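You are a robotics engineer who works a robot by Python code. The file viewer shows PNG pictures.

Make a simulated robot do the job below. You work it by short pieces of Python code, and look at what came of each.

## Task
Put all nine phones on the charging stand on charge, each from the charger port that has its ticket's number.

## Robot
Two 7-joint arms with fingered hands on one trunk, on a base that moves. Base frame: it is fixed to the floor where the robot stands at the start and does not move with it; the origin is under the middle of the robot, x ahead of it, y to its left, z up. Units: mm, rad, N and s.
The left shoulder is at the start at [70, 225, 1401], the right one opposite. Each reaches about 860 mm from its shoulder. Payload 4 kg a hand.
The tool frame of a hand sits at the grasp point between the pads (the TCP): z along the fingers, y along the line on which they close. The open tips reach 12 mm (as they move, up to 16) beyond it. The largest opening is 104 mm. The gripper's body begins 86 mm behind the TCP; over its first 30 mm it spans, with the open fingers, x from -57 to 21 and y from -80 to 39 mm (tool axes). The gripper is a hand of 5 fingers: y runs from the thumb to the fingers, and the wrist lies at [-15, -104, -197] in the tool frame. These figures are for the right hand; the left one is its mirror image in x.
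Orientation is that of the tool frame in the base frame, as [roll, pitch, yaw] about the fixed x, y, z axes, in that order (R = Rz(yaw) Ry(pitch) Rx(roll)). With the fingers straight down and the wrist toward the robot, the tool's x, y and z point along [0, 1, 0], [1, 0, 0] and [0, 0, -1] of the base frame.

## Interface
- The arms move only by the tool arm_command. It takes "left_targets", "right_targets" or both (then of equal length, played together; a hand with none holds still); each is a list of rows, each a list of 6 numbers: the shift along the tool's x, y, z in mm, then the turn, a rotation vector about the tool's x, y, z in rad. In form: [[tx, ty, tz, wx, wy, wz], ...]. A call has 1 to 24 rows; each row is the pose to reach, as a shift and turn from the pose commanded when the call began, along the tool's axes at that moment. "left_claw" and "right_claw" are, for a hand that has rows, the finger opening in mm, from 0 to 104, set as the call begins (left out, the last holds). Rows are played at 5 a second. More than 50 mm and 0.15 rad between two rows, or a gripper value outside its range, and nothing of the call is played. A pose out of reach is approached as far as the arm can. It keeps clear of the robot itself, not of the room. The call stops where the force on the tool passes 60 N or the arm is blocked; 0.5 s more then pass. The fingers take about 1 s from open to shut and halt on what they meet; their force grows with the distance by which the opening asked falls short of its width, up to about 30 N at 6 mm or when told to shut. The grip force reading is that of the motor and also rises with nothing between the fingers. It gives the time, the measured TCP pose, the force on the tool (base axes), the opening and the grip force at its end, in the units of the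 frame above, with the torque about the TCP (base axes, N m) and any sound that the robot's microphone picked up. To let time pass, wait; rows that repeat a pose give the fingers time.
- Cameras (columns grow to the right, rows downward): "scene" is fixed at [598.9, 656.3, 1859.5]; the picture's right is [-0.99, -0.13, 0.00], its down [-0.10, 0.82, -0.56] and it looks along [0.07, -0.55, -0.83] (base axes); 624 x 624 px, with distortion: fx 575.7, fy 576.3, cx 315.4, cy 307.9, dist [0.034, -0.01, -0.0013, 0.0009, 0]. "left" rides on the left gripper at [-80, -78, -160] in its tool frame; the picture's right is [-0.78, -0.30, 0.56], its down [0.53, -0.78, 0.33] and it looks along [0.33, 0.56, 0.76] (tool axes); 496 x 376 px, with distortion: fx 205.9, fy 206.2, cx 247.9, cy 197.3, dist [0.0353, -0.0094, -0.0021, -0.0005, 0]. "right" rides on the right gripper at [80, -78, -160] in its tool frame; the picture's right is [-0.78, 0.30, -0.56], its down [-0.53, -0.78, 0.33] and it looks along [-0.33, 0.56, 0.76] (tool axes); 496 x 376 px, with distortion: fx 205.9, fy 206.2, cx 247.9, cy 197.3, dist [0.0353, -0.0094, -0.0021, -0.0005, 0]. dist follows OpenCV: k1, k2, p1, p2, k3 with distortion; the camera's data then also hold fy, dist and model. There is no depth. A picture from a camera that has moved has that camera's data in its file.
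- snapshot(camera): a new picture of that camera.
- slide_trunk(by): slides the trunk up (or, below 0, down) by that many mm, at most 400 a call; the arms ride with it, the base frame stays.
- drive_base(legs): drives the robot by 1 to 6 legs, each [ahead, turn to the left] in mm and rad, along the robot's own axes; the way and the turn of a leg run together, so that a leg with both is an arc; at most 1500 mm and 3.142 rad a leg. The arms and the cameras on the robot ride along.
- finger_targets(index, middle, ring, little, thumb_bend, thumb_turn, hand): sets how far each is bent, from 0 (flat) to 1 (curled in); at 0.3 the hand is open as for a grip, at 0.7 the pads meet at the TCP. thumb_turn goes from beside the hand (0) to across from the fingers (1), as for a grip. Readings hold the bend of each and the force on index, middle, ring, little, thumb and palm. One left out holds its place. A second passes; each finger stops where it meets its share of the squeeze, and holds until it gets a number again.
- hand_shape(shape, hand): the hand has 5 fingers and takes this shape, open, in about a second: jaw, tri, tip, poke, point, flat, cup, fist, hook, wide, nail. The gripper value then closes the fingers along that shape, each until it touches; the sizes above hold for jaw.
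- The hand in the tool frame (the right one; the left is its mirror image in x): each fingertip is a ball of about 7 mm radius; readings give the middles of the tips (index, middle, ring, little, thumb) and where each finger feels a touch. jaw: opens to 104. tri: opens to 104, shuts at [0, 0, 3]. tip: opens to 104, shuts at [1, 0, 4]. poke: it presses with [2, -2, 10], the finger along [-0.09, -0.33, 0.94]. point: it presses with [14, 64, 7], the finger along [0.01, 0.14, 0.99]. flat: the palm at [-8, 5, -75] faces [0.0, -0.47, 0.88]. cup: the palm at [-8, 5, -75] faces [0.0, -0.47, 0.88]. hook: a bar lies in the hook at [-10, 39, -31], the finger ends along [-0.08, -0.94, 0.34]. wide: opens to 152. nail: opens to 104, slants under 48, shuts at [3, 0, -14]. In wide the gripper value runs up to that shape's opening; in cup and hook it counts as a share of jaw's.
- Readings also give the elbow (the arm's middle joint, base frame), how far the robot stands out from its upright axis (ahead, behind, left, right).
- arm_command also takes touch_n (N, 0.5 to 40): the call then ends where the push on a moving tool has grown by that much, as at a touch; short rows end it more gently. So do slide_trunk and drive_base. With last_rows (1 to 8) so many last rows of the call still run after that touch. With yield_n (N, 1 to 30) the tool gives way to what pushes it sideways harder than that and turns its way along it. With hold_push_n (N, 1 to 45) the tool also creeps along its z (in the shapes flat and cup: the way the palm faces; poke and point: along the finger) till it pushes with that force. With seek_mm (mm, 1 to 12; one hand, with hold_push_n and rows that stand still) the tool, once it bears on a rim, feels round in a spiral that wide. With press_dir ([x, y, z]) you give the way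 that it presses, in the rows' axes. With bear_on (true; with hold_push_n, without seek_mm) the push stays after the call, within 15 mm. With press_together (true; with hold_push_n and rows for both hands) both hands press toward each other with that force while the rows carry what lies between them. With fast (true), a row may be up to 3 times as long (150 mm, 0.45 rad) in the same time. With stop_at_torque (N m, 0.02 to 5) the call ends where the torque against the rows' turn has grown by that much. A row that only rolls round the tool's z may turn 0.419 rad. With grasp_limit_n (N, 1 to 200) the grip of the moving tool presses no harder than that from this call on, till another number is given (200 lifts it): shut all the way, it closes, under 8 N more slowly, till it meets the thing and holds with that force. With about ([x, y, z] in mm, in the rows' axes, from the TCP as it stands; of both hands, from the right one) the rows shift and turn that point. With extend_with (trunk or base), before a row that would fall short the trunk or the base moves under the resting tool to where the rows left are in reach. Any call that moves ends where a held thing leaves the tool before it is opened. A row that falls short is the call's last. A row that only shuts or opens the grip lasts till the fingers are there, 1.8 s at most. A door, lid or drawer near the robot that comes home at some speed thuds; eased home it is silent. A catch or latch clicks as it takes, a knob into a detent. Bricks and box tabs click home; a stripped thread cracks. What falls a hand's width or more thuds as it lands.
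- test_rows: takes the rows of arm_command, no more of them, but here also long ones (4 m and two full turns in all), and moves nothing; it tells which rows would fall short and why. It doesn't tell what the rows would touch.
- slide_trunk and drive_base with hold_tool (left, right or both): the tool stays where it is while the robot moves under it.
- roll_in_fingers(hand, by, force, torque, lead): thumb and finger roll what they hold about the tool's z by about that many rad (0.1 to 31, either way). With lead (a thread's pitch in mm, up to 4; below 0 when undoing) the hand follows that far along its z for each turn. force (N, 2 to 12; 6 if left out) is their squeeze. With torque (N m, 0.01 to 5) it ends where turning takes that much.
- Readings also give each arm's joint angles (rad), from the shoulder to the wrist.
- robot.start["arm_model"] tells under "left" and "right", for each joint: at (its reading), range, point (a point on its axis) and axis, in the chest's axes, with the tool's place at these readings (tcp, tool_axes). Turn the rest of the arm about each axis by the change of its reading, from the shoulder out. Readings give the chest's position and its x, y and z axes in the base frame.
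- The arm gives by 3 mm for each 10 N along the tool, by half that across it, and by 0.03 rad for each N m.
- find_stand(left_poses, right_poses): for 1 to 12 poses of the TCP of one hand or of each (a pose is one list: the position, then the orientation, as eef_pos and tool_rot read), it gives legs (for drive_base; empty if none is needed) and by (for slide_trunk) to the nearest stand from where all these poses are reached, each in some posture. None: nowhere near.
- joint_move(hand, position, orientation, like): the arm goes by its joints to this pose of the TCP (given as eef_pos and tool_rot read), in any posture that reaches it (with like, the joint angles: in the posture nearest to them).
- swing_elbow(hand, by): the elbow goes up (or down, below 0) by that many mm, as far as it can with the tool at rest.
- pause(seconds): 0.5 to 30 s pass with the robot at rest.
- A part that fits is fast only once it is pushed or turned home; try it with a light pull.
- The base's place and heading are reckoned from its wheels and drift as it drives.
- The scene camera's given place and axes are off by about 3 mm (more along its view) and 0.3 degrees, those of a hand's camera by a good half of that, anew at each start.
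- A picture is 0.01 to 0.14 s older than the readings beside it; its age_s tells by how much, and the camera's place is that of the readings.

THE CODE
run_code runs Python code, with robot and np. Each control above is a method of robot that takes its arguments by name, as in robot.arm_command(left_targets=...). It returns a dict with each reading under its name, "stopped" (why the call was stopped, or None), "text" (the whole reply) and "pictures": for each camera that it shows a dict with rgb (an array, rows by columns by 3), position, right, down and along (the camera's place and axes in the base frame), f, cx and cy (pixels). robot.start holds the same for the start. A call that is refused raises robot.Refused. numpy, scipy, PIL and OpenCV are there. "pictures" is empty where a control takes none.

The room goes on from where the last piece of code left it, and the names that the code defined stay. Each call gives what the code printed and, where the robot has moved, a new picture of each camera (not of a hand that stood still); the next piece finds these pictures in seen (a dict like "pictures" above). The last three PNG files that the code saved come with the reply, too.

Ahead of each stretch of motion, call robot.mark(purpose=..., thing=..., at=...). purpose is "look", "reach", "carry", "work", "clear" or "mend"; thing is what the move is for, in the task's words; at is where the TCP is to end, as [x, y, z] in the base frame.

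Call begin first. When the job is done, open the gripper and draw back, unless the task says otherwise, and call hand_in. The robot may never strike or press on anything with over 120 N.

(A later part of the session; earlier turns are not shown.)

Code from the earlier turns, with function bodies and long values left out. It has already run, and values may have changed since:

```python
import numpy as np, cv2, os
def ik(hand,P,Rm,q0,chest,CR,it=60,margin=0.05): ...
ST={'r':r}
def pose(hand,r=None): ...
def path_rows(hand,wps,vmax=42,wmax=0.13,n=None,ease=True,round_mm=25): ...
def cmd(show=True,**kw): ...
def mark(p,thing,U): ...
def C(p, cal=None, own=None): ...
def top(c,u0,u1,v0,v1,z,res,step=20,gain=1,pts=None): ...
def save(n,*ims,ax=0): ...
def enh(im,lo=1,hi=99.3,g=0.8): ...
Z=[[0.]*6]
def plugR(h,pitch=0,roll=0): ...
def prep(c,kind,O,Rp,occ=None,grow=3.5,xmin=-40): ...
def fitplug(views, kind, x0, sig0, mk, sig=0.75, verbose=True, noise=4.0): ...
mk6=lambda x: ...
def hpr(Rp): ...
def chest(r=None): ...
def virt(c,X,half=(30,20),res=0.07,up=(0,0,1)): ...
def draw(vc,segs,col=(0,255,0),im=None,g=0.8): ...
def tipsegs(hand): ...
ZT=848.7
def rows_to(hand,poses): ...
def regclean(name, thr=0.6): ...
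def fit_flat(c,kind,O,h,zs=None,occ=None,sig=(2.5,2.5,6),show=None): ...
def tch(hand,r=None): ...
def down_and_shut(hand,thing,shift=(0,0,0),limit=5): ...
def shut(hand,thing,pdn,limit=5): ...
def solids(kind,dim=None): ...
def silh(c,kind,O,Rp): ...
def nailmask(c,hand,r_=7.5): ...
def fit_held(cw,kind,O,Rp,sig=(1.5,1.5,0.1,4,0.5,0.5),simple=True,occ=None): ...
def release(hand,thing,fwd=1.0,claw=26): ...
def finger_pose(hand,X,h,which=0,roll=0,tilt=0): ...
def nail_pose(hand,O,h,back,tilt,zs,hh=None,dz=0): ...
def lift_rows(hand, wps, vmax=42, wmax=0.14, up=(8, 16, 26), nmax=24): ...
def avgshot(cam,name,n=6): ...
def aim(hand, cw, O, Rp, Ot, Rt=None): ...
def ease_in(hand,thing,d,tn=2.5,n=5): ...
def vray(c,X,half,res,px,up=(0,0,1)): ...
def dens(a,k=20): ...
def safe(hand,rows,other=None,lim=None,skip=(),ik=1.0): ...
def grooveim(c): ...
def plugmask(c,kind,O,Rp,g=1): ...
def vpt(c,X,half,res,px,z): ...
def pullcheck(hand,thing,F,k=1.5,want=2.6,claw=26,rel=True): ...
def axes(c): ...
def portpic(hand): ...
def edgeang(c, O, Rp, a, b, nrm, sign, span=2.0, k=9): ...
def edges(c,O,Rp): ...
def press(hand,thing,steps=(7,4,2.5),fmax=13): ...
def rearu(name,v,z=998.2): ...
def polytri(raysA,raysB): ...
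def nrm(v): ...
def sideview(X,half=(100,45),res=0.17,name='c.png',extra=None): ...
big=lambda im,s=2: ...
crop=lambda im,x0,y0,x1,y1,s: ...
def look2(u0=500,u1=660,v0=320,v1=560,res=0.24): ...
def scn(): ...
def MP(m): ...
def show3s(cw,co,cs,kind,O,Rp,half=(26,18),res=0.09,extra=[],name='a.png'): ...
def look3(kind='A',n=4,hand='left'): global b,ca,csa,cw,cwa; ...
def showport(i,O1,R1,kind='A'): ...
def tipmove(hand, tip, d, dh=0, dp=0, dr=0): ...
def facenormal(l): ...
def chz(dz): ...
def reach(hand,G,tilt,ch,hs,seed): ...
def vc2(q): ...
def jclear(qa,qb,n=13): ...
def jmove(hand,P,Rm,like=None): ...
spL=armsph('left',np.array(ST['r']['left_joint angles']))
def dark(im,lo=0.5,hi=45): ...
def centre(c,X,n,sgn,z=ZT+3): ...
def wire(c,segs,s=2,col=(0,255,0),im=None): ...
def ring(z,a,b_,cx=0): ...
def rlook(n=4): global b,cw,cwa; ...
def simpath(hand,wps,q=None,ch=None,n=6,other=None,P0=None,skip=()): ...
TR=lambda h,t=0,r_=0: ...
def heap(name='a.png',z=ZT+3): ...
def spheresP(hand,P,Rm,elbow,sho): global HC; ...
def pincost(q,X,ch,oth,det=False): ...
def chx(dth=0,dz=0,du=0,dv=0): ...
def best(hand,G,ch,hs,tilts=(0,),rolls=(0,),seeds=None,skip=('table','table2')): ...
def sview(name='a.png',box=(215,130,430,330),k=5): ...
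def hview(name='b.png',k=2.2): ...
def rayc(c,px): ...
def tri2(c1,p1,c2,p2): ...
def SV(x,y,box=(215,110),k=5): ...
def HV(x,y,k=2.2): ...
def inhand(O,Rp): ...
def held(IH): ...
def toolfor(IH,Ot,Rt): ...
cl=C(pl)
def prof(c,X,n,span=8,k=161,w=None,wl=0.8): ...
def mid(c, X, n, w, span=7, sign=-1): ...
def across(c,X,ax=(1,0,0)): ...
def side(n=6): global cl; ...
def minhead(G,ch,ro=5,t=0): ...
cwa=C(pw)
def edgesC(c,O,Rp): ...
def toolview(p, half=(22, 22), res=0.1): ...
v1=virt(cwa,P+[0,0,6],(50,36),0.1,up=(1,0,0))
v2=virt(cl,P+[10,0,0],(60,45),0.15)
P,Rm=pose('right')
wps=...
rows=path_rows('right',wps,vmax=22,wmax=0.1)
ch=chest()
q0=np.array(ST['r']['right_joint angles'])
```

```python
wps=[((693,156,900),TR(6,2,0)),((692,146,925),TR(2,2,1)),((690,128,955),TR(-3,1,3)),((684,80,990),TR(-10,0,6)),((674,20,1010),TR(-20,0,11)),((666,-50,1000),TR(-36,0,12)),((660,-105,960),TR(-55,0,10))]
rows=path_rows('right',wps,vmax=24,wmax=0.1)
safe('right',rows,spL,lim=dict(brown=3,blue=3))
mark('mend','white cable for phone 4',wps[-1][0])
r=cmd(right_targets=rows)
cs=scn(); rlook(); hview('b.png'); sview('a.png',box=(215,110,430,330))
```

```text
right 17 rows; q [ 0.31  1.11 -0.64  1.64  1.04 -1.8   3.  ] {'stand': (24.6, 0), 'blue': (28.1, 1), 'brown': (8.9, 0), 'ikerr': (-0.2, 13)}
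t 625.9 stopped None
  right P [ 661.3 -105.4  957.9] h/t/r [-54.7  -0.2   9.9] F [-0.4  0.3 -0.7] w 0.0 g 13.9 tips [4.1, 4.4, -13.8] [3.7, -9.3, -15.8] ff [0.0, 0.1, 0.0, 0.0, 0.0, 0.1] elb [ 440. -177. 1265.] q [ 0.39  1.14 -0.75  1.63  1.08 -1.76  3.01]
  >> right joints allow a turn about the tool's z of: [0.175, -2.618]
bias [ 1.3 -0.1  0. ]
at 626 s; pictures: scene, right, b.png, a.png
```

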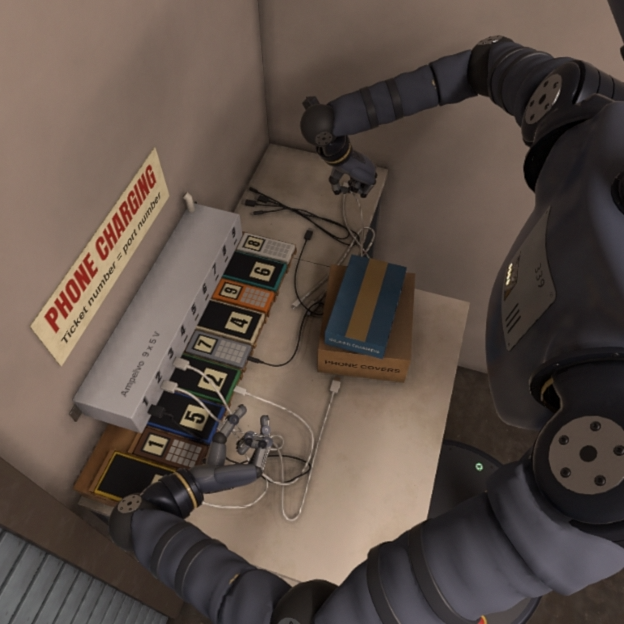

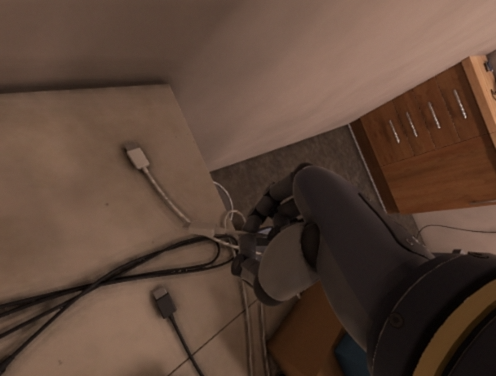

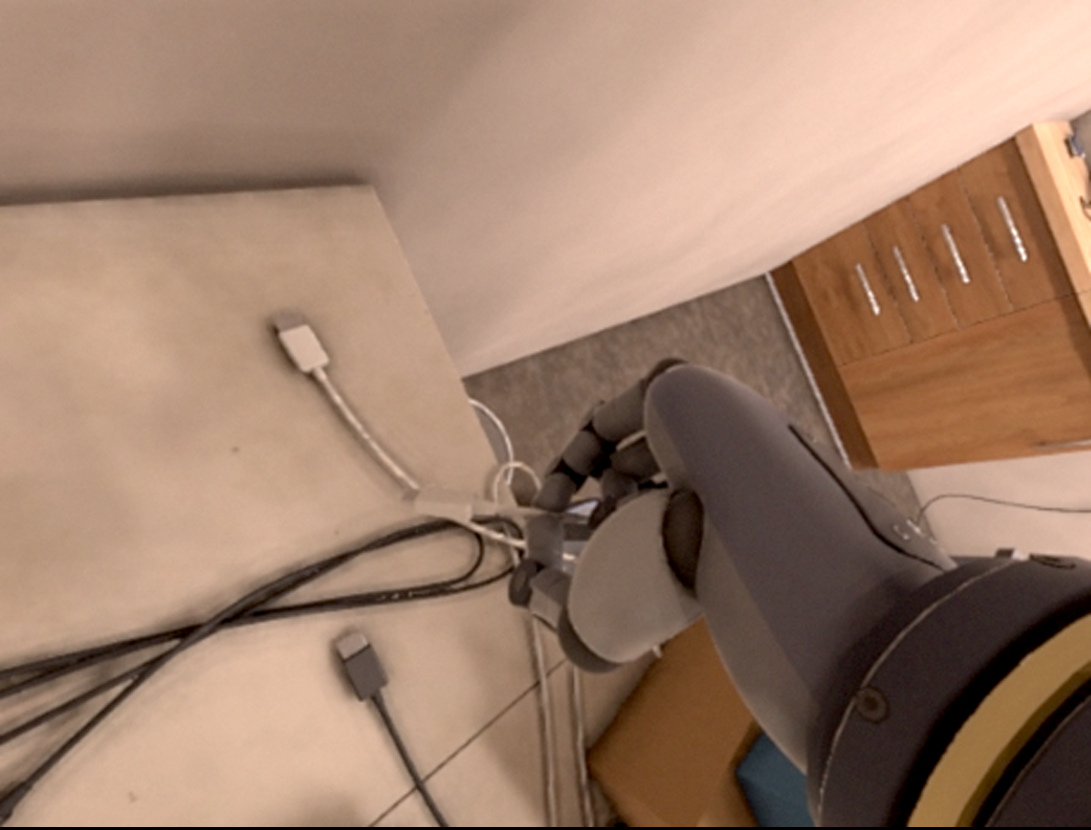

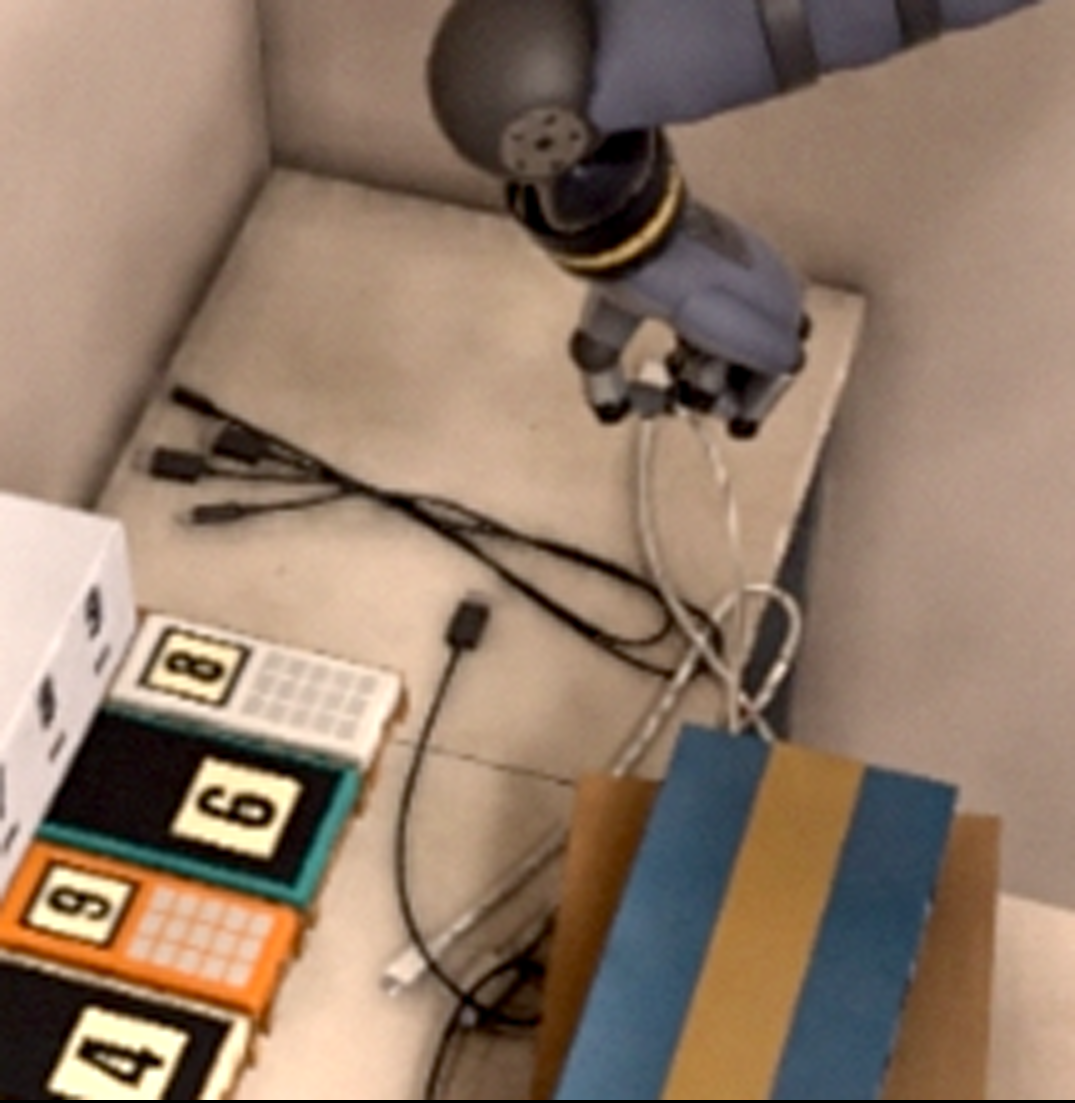

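```python
save('a.png',enh(top(cwa,540,860,-320,60,ZT+3,0.4),g=0.8))
save('b.png',enh(top(cs,540,860,-320,60,ZT+3,0.4),g=0.8))
P,Rm=pose('right')
v1=virt(cwa,P+Rm@[20,0,0],(60,45),0.12,up=(1,0,0)); save('c.png',draw(v1,tipsegs('right')))
```

```text
at 626 s; pictures: a.png, b.png, c.png
```

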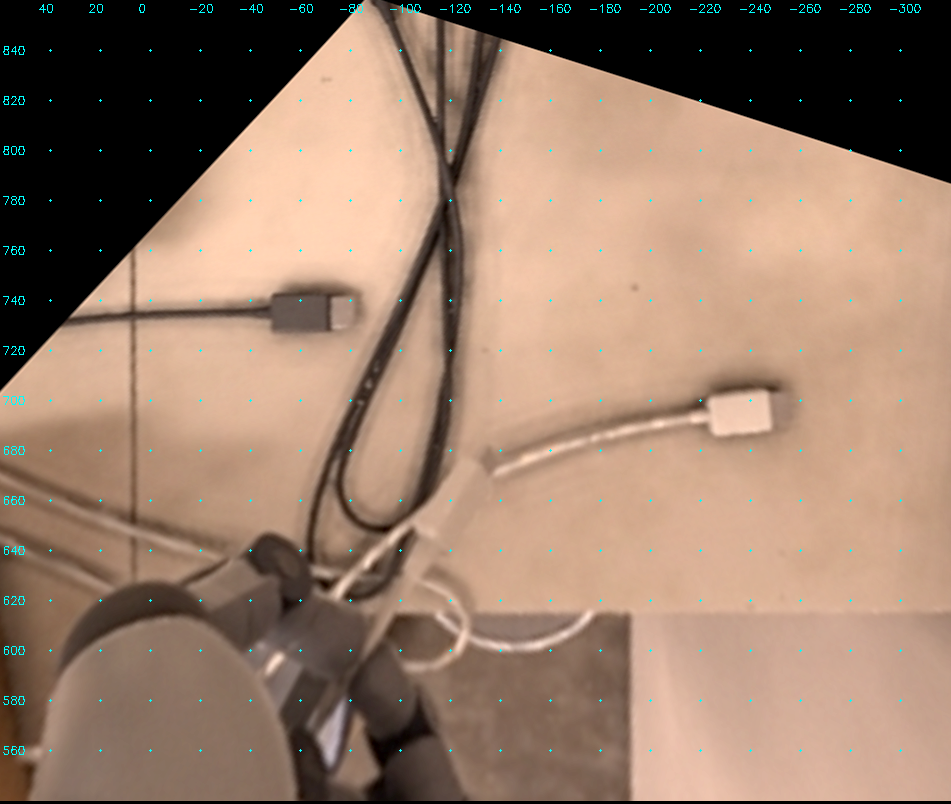

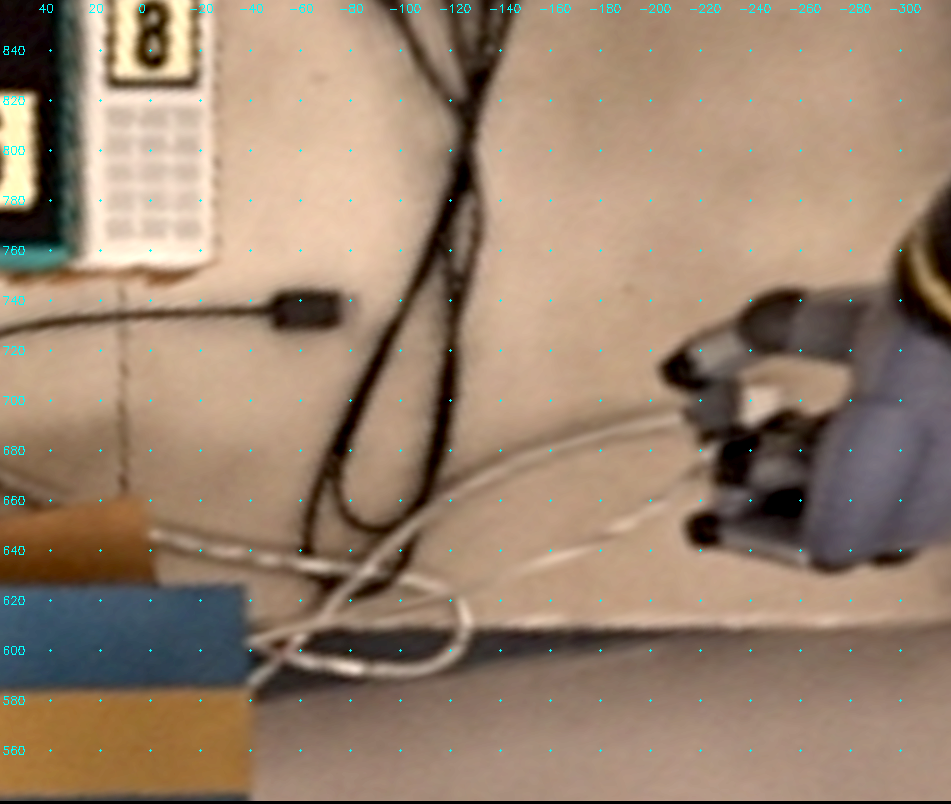

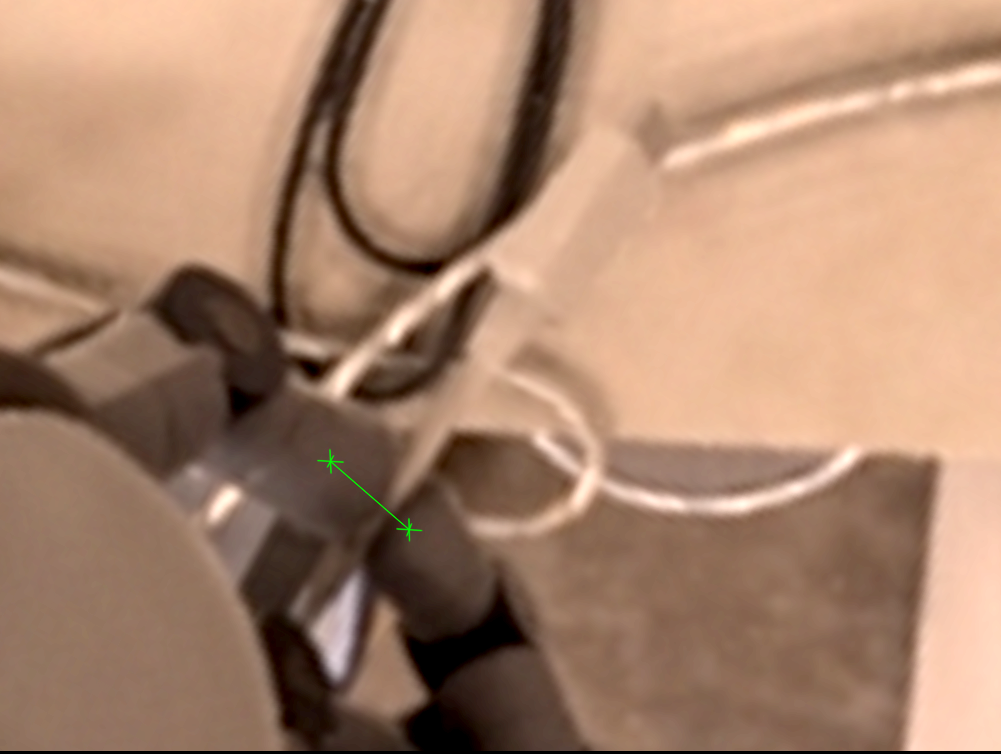

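```python
wps=[((690,-135,915),TR(-48,0,6)),((716,-153,872),TR(-42,3,2)),((723,-158,850),TR(-40,5,0))]
rows=path_rows('right',wps,vmax=24,wmax=0.1)
safe('right',rows,spL)
mark('mend','white cable for phone 4',wps[-1][0])
r=cmd(right_targets=rows)
cs=scn(); rlook(); hview('b.png')
save('a.png',enh(top(cwa,600,860,-300,0,ZT+3,0.3),g=0.8))
```

```text
right 8 rows; q [ 0.57  0.81 -0.97  0.99  0.69 -1.57  2.63] {'table2': (6.1, 7), 'ikerr': (-0.0, 7)}
t 628.0 stopped None
  right P [ 722.3 -159.   849.8] h/t/r [-40.4   5.3  -0.2] F [-0.3  0.1  0.4] w 0.0 g 13.9 tips [4.1, 4.4, -13.8] [3.7, -9.3, -15.8] ff [0.0, 0.0, 0.0, 0.0, 0.1, 0.0] elb [ 499.  -96. 1202.] q [ 0.57  0.8  -0.96  0.99  0.68 -1.58  2.64]
  >> right joints allow a turn about the tool's z of: [0.873, -4.014]
bias [ 0.7 -0.1 -0.4]
at 628 s; pictures: scene, right, b.png, a.png
```

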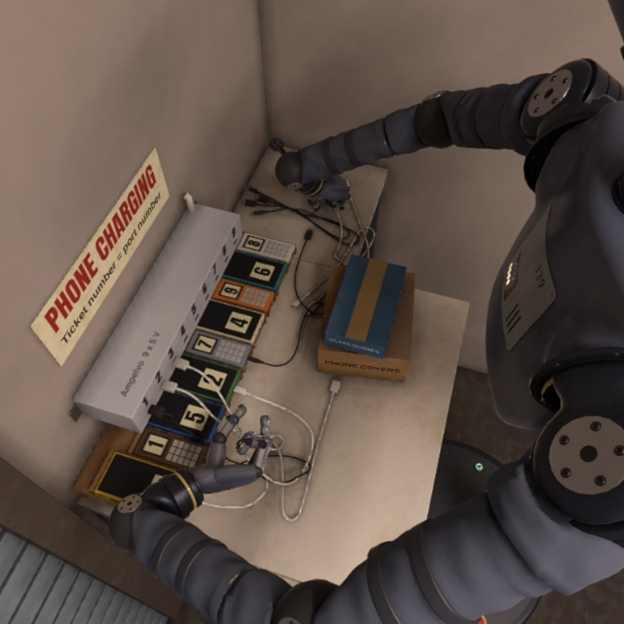

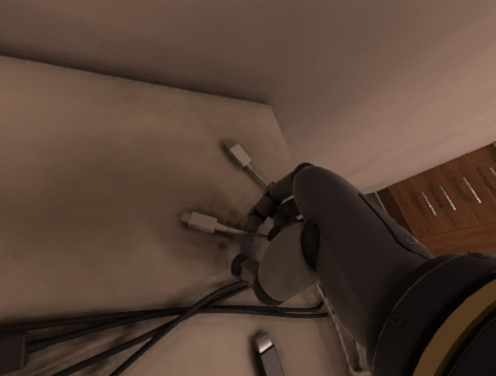

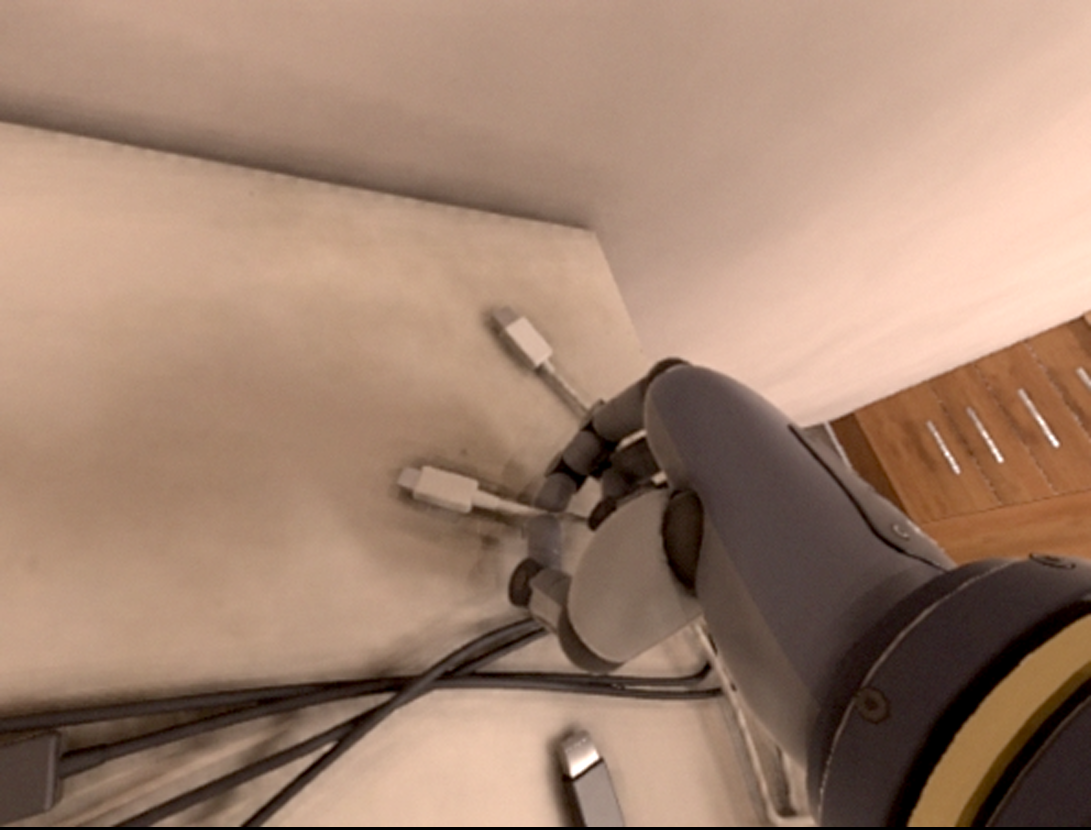

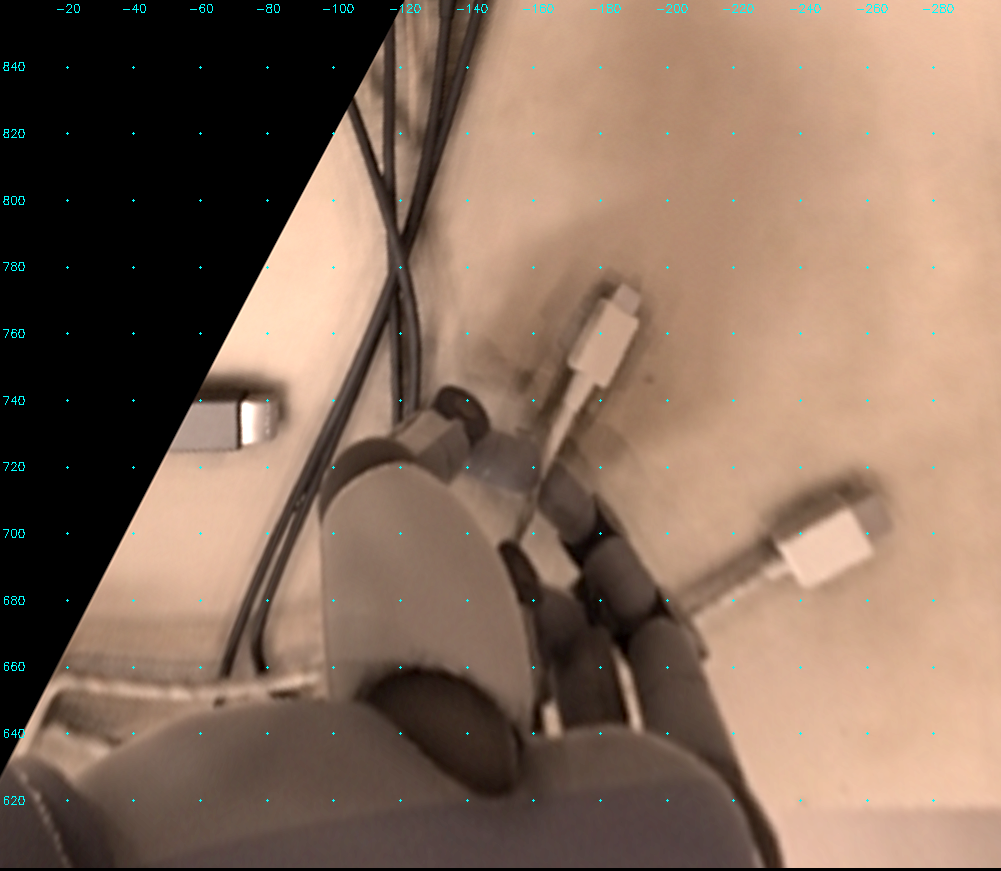

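```python
P,Rm=pose('right')
Ph,Rh=nail_pose('right',(768,-187,ZT),-30,15,1,ZT,dz=20)
rows=Z*2+rows_to('right',[(P+[0,0,7],Rm),(P+[5,-3,16],TR(-38,4,0)),((P+Ph)/2+[3,-2,10],TR(-35,2.5,0)),(Ph-[4,-2,0],TR(-31,1.2,0)),(Ph,Rh)])
safe('right',rows,spL)
mark('reach','white cable for phone 4',Ph)
r=cmd(right_targets=rows,right_claw=22.)
cs=scn(); rlook(); hview('b.png')
save('a.png',enh(top(cwa,660,820,-260,-100,ZT+5,0.17),g=0.8))
```

```text
right 7 rows; q [ 0.66  0.79 -0.99  0.86  0.67 -1.51  2.36] {'table2': (6.0, 1), 'wall': (40.2, 6), 'ikerr': (-0.3, 3)}
t 630.5 stopped None
  right P [ 753.5 -180.2  864.5] h/t/r [-29.6   1.    0.4] F [0.3 0.2 0.1] w 22.5 g 0.1 tips [2.8, 19.2, -13.1] [2.0, -18.8, -14.7] ff [0.1, 0.1, 0.0, 0.0, 0.1, 0.1] elb [ 516.  -88. 1210.] q [ 0.66  0.79 -0.98  0.86  0.66 -1.51  2.35]
  >> right joints allow a turn about the tool's z of: [0.349, -3.142]
bias [ 0.4  0.7 -0.4]
at 630 s; pictures: scene, right, b.png, a.png
```

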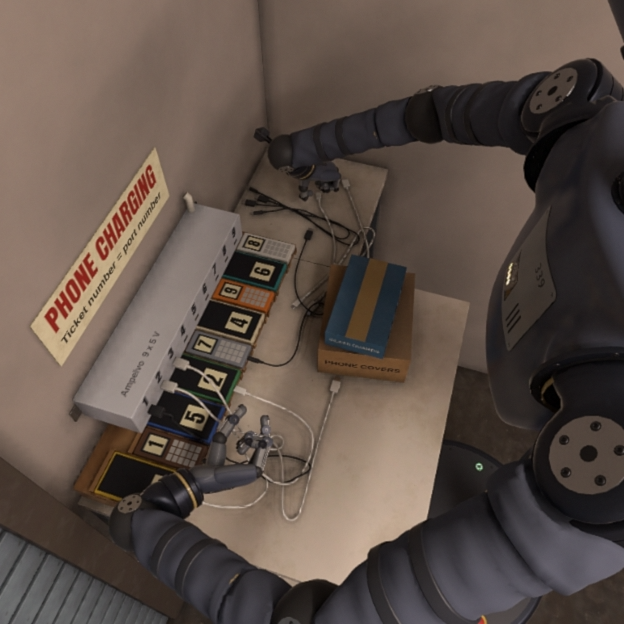

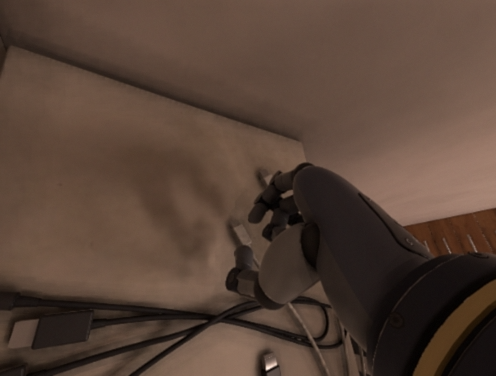

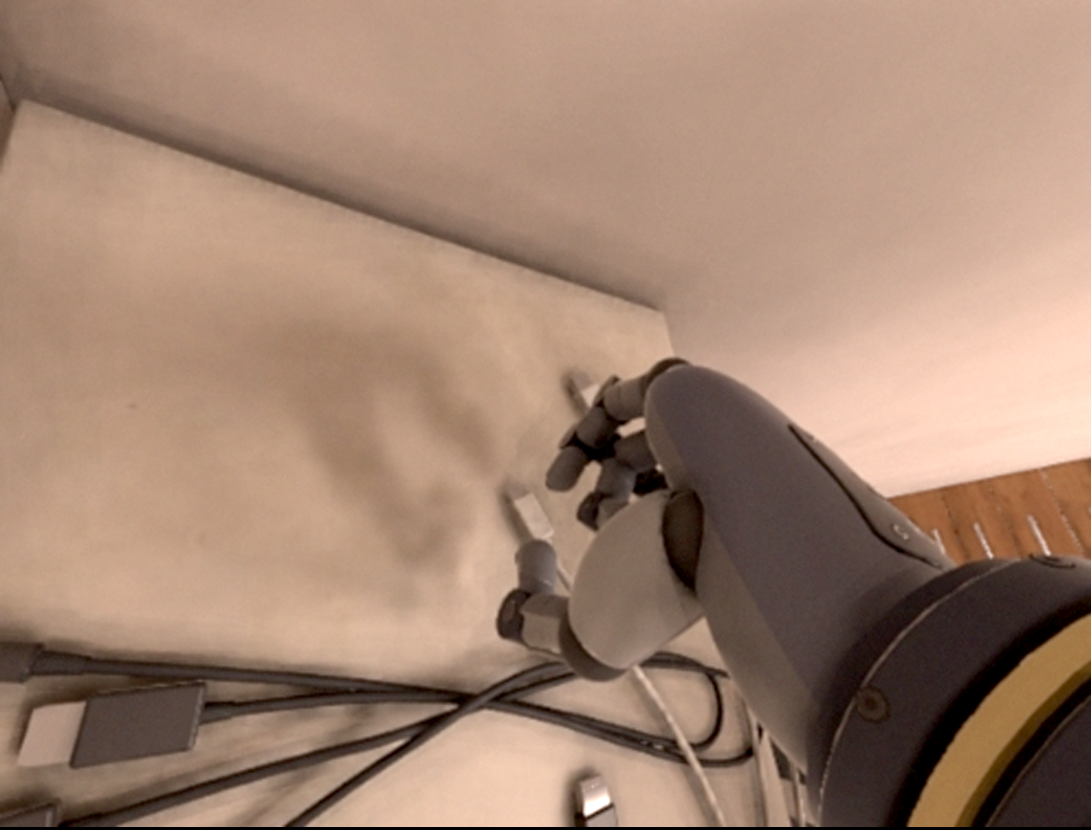

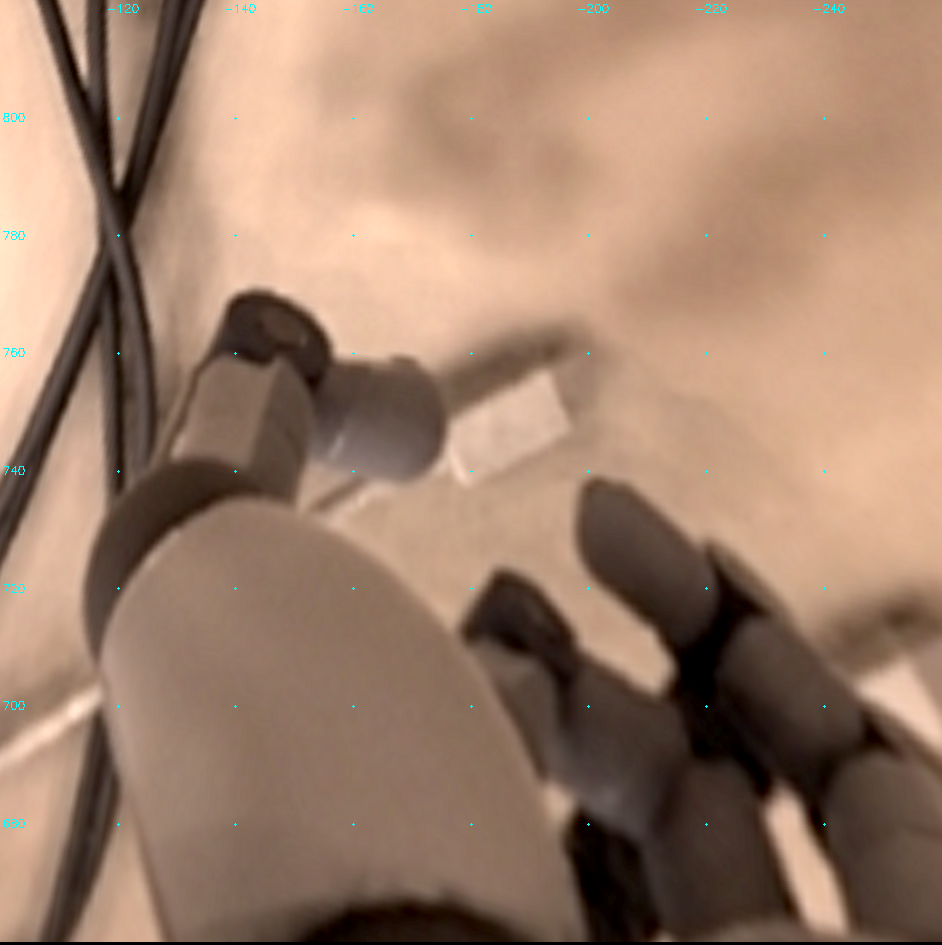

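```python
O,Rp=fit_flat(cwa,'C',(752,-195),-62,occ=nailmask(cwa,'right'),sig=(2.5,2.5,4))
print(O,hpr(Rp)); show3s(cwa,None,cs,'C',O,Rp,half=(30,22),res=0.1)
ch=chest()
for dz in (0,-30,-60,-90):
    c2=(ch[0]+[0,0,dz],ch[1]); print(dz,[minhead((746,-182,843),c2,ro=ro) for ro in (-1,0,3)])
```

```text
fit [ 752.75 -195.37  851.85  -58.97    0.      0.  ] sd [0.14 0.13 0.02 0.57 0.05 0.05] rms 3.9
[ 752.75 -195.37  851.85] [-58.97  -0.     0.  ]
0 [-50, -50, -55]
-30 [-60, -60, -70]
-60 [-70, -75, -80]
-90 [-80, -85, -95]
at 630 s; pictures: a.png
```

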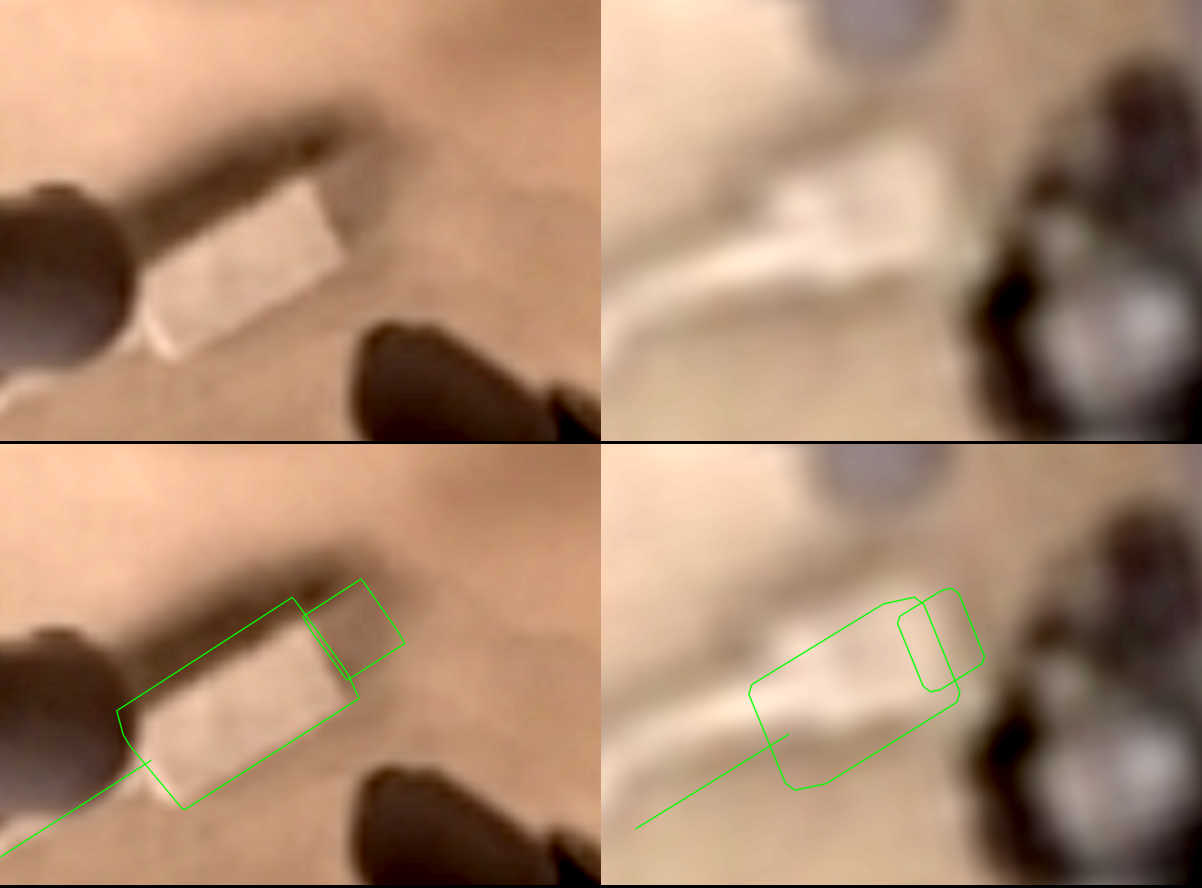

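```python
ps=avgshot('scene','Sa',8); ps['pre']=True; csa=C(ps)
X=np.array([725,-150,858.])
v1=virt(cwa,X,(90,65),0.2,up=(1,0,0)); v2=virt(csa,X,(90,65),0.2,up=(1,0,0))
save('a.png',draw(v1,[]),draw(v2,[]))
cs=csa; sview('b.png',box=(290,160,400,280),k=9)
```

```text
at 630 s; pictures: a.png, b.png
```

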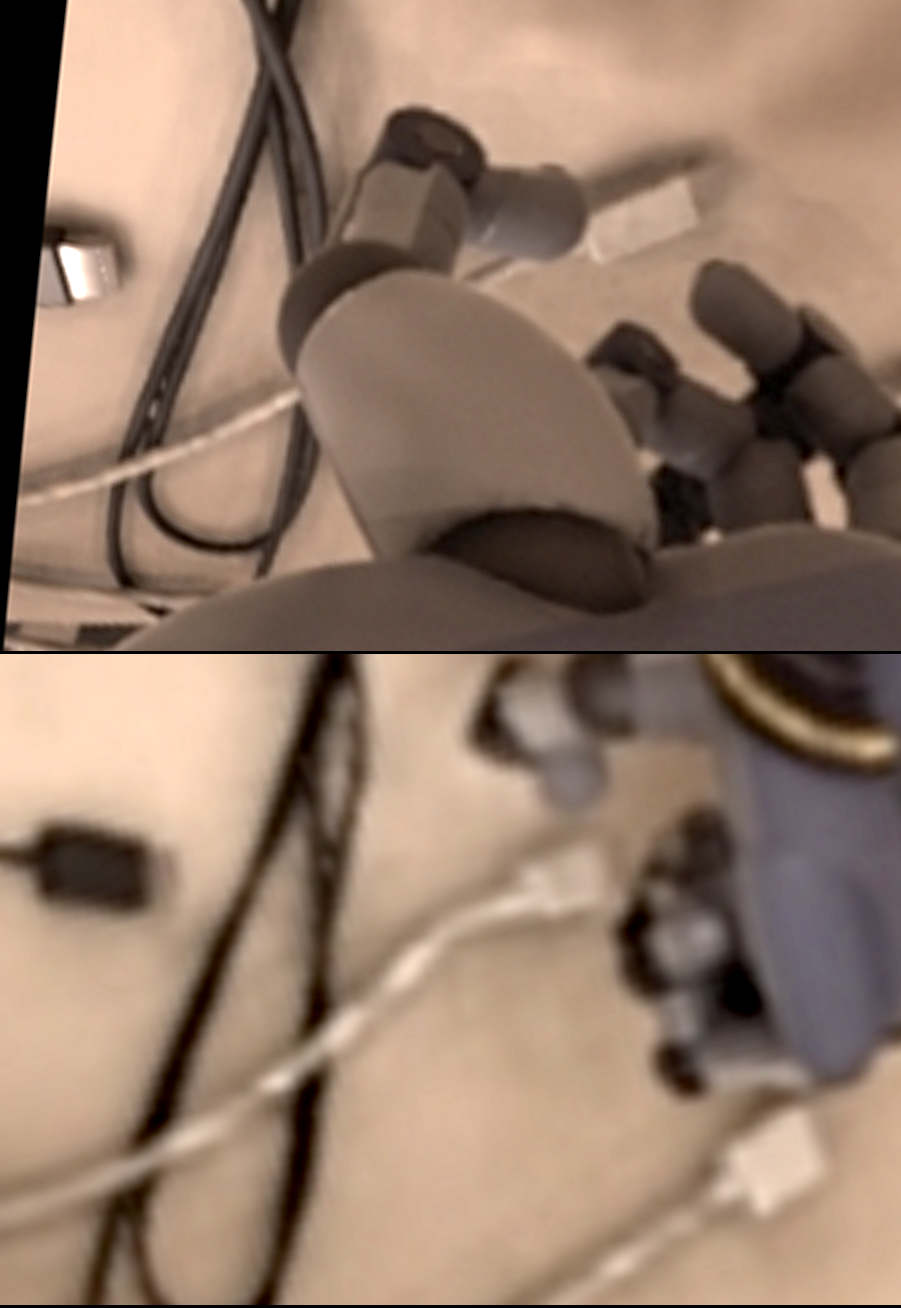

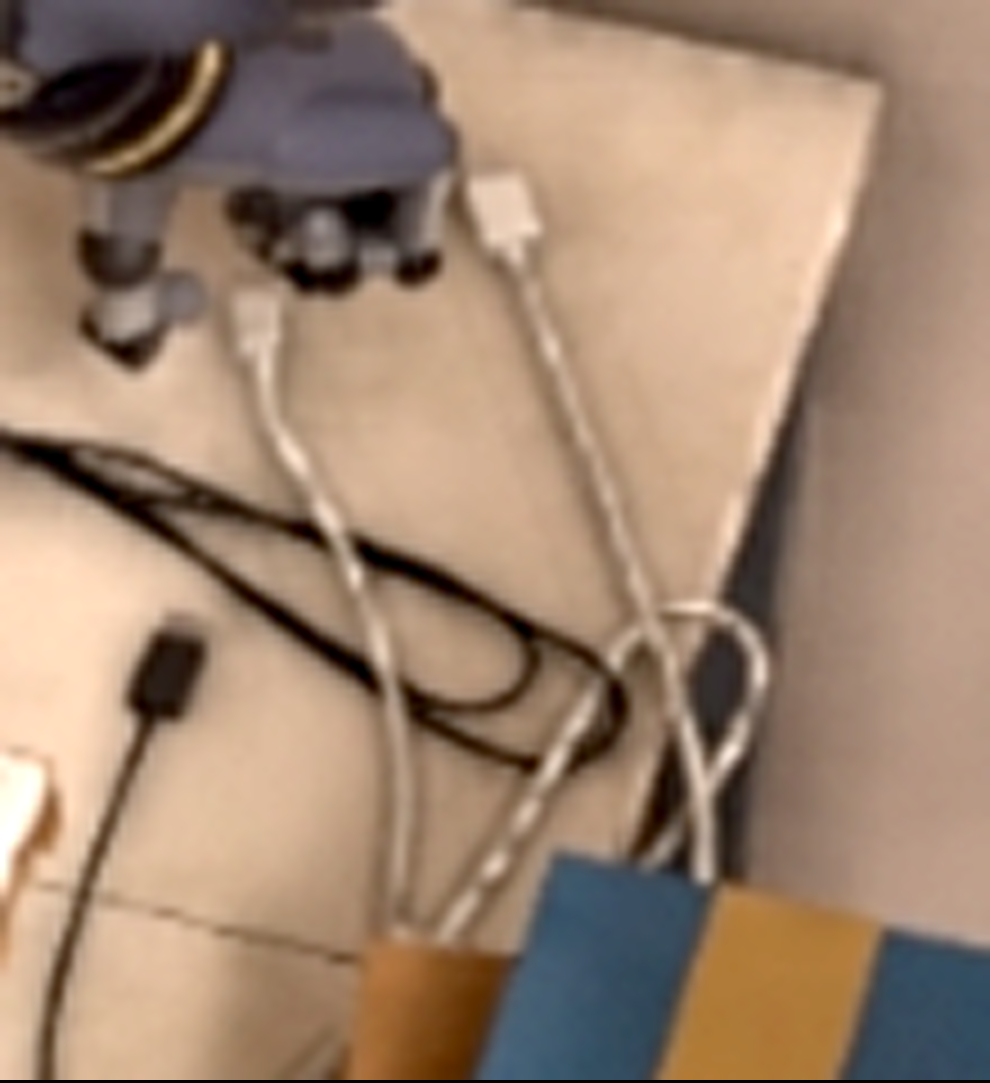

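```python
res=[]
for p0,r0 in ((0,0),(-15,0),(-15,25),(-15,-25),(0,30),(0,-30)):
    x=np.array([752.7,-195.4,853.,-59,p0,r0])
    for it in range(2):
        vs=[prep(cwa,'C',x[:3],plugR(*x[3:]),nailmask(cwa,'right'),grow=3),prep(csa,'C',x[:3],plugR(*x[3:]),None,grow=2)]
        x=fitplug(vs,'C',x,[3,3,3,8,15,25],mk6,verbose=it==1)
    res.append(x)
x=res[1]; show3s(cwa,None,csa,'C',x[:3],plugR(*x[3:]),half=(30,22),res=0.1)
x=res[2]; show3s(cwa,None,csa,'C',x[:3],plugR(*x[3:]),half=(30,22),res=0.1,name='b.png')
x=res[3]; show3s(cwa,None,csa,'C',x[:3],plugR(*x[3:]),half=(30,22),res=0.1,name='c.png')
```

```text
fit [ 742.7  -199.16  837.71  -59.65    1.76  -11.8 ] sd [0.55 0.21 0.84 1.38 1.98 2.42] rms 3.2
 fit [ 744.35 -196.76  840.18  -74.66  -19.93   -6.11] sd [0.38 0.19 0.54 1.01 1.22 1.76] rms 2.5
 fit [ 743.67 -196.97  840.63  -74.7   -21.17   28.54] sd [0.42 0.17 0.6  1.03 1.38 2.13] rms 2.9
 fit [ 751.62 -196.92  855.    -53.94   13.88    2.59] sd [0.35 0.18 0.56 0.91 1.35 3.49] rms 3.3
 fit [ 752.56 -196.8   854.8   -52.18   15.56   24.79] sd [0.37 0.21 0.6  0.91 1.31 2.51] rms 3.3
 fit [ 751.61 -196.92  854.97  -53.99   13.64    2.35] sd [0.34 0.17 0.55 0.91 1.4  3.59] rms 3.3
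at 630 s; pictures: a.png, b.png, c.png
```

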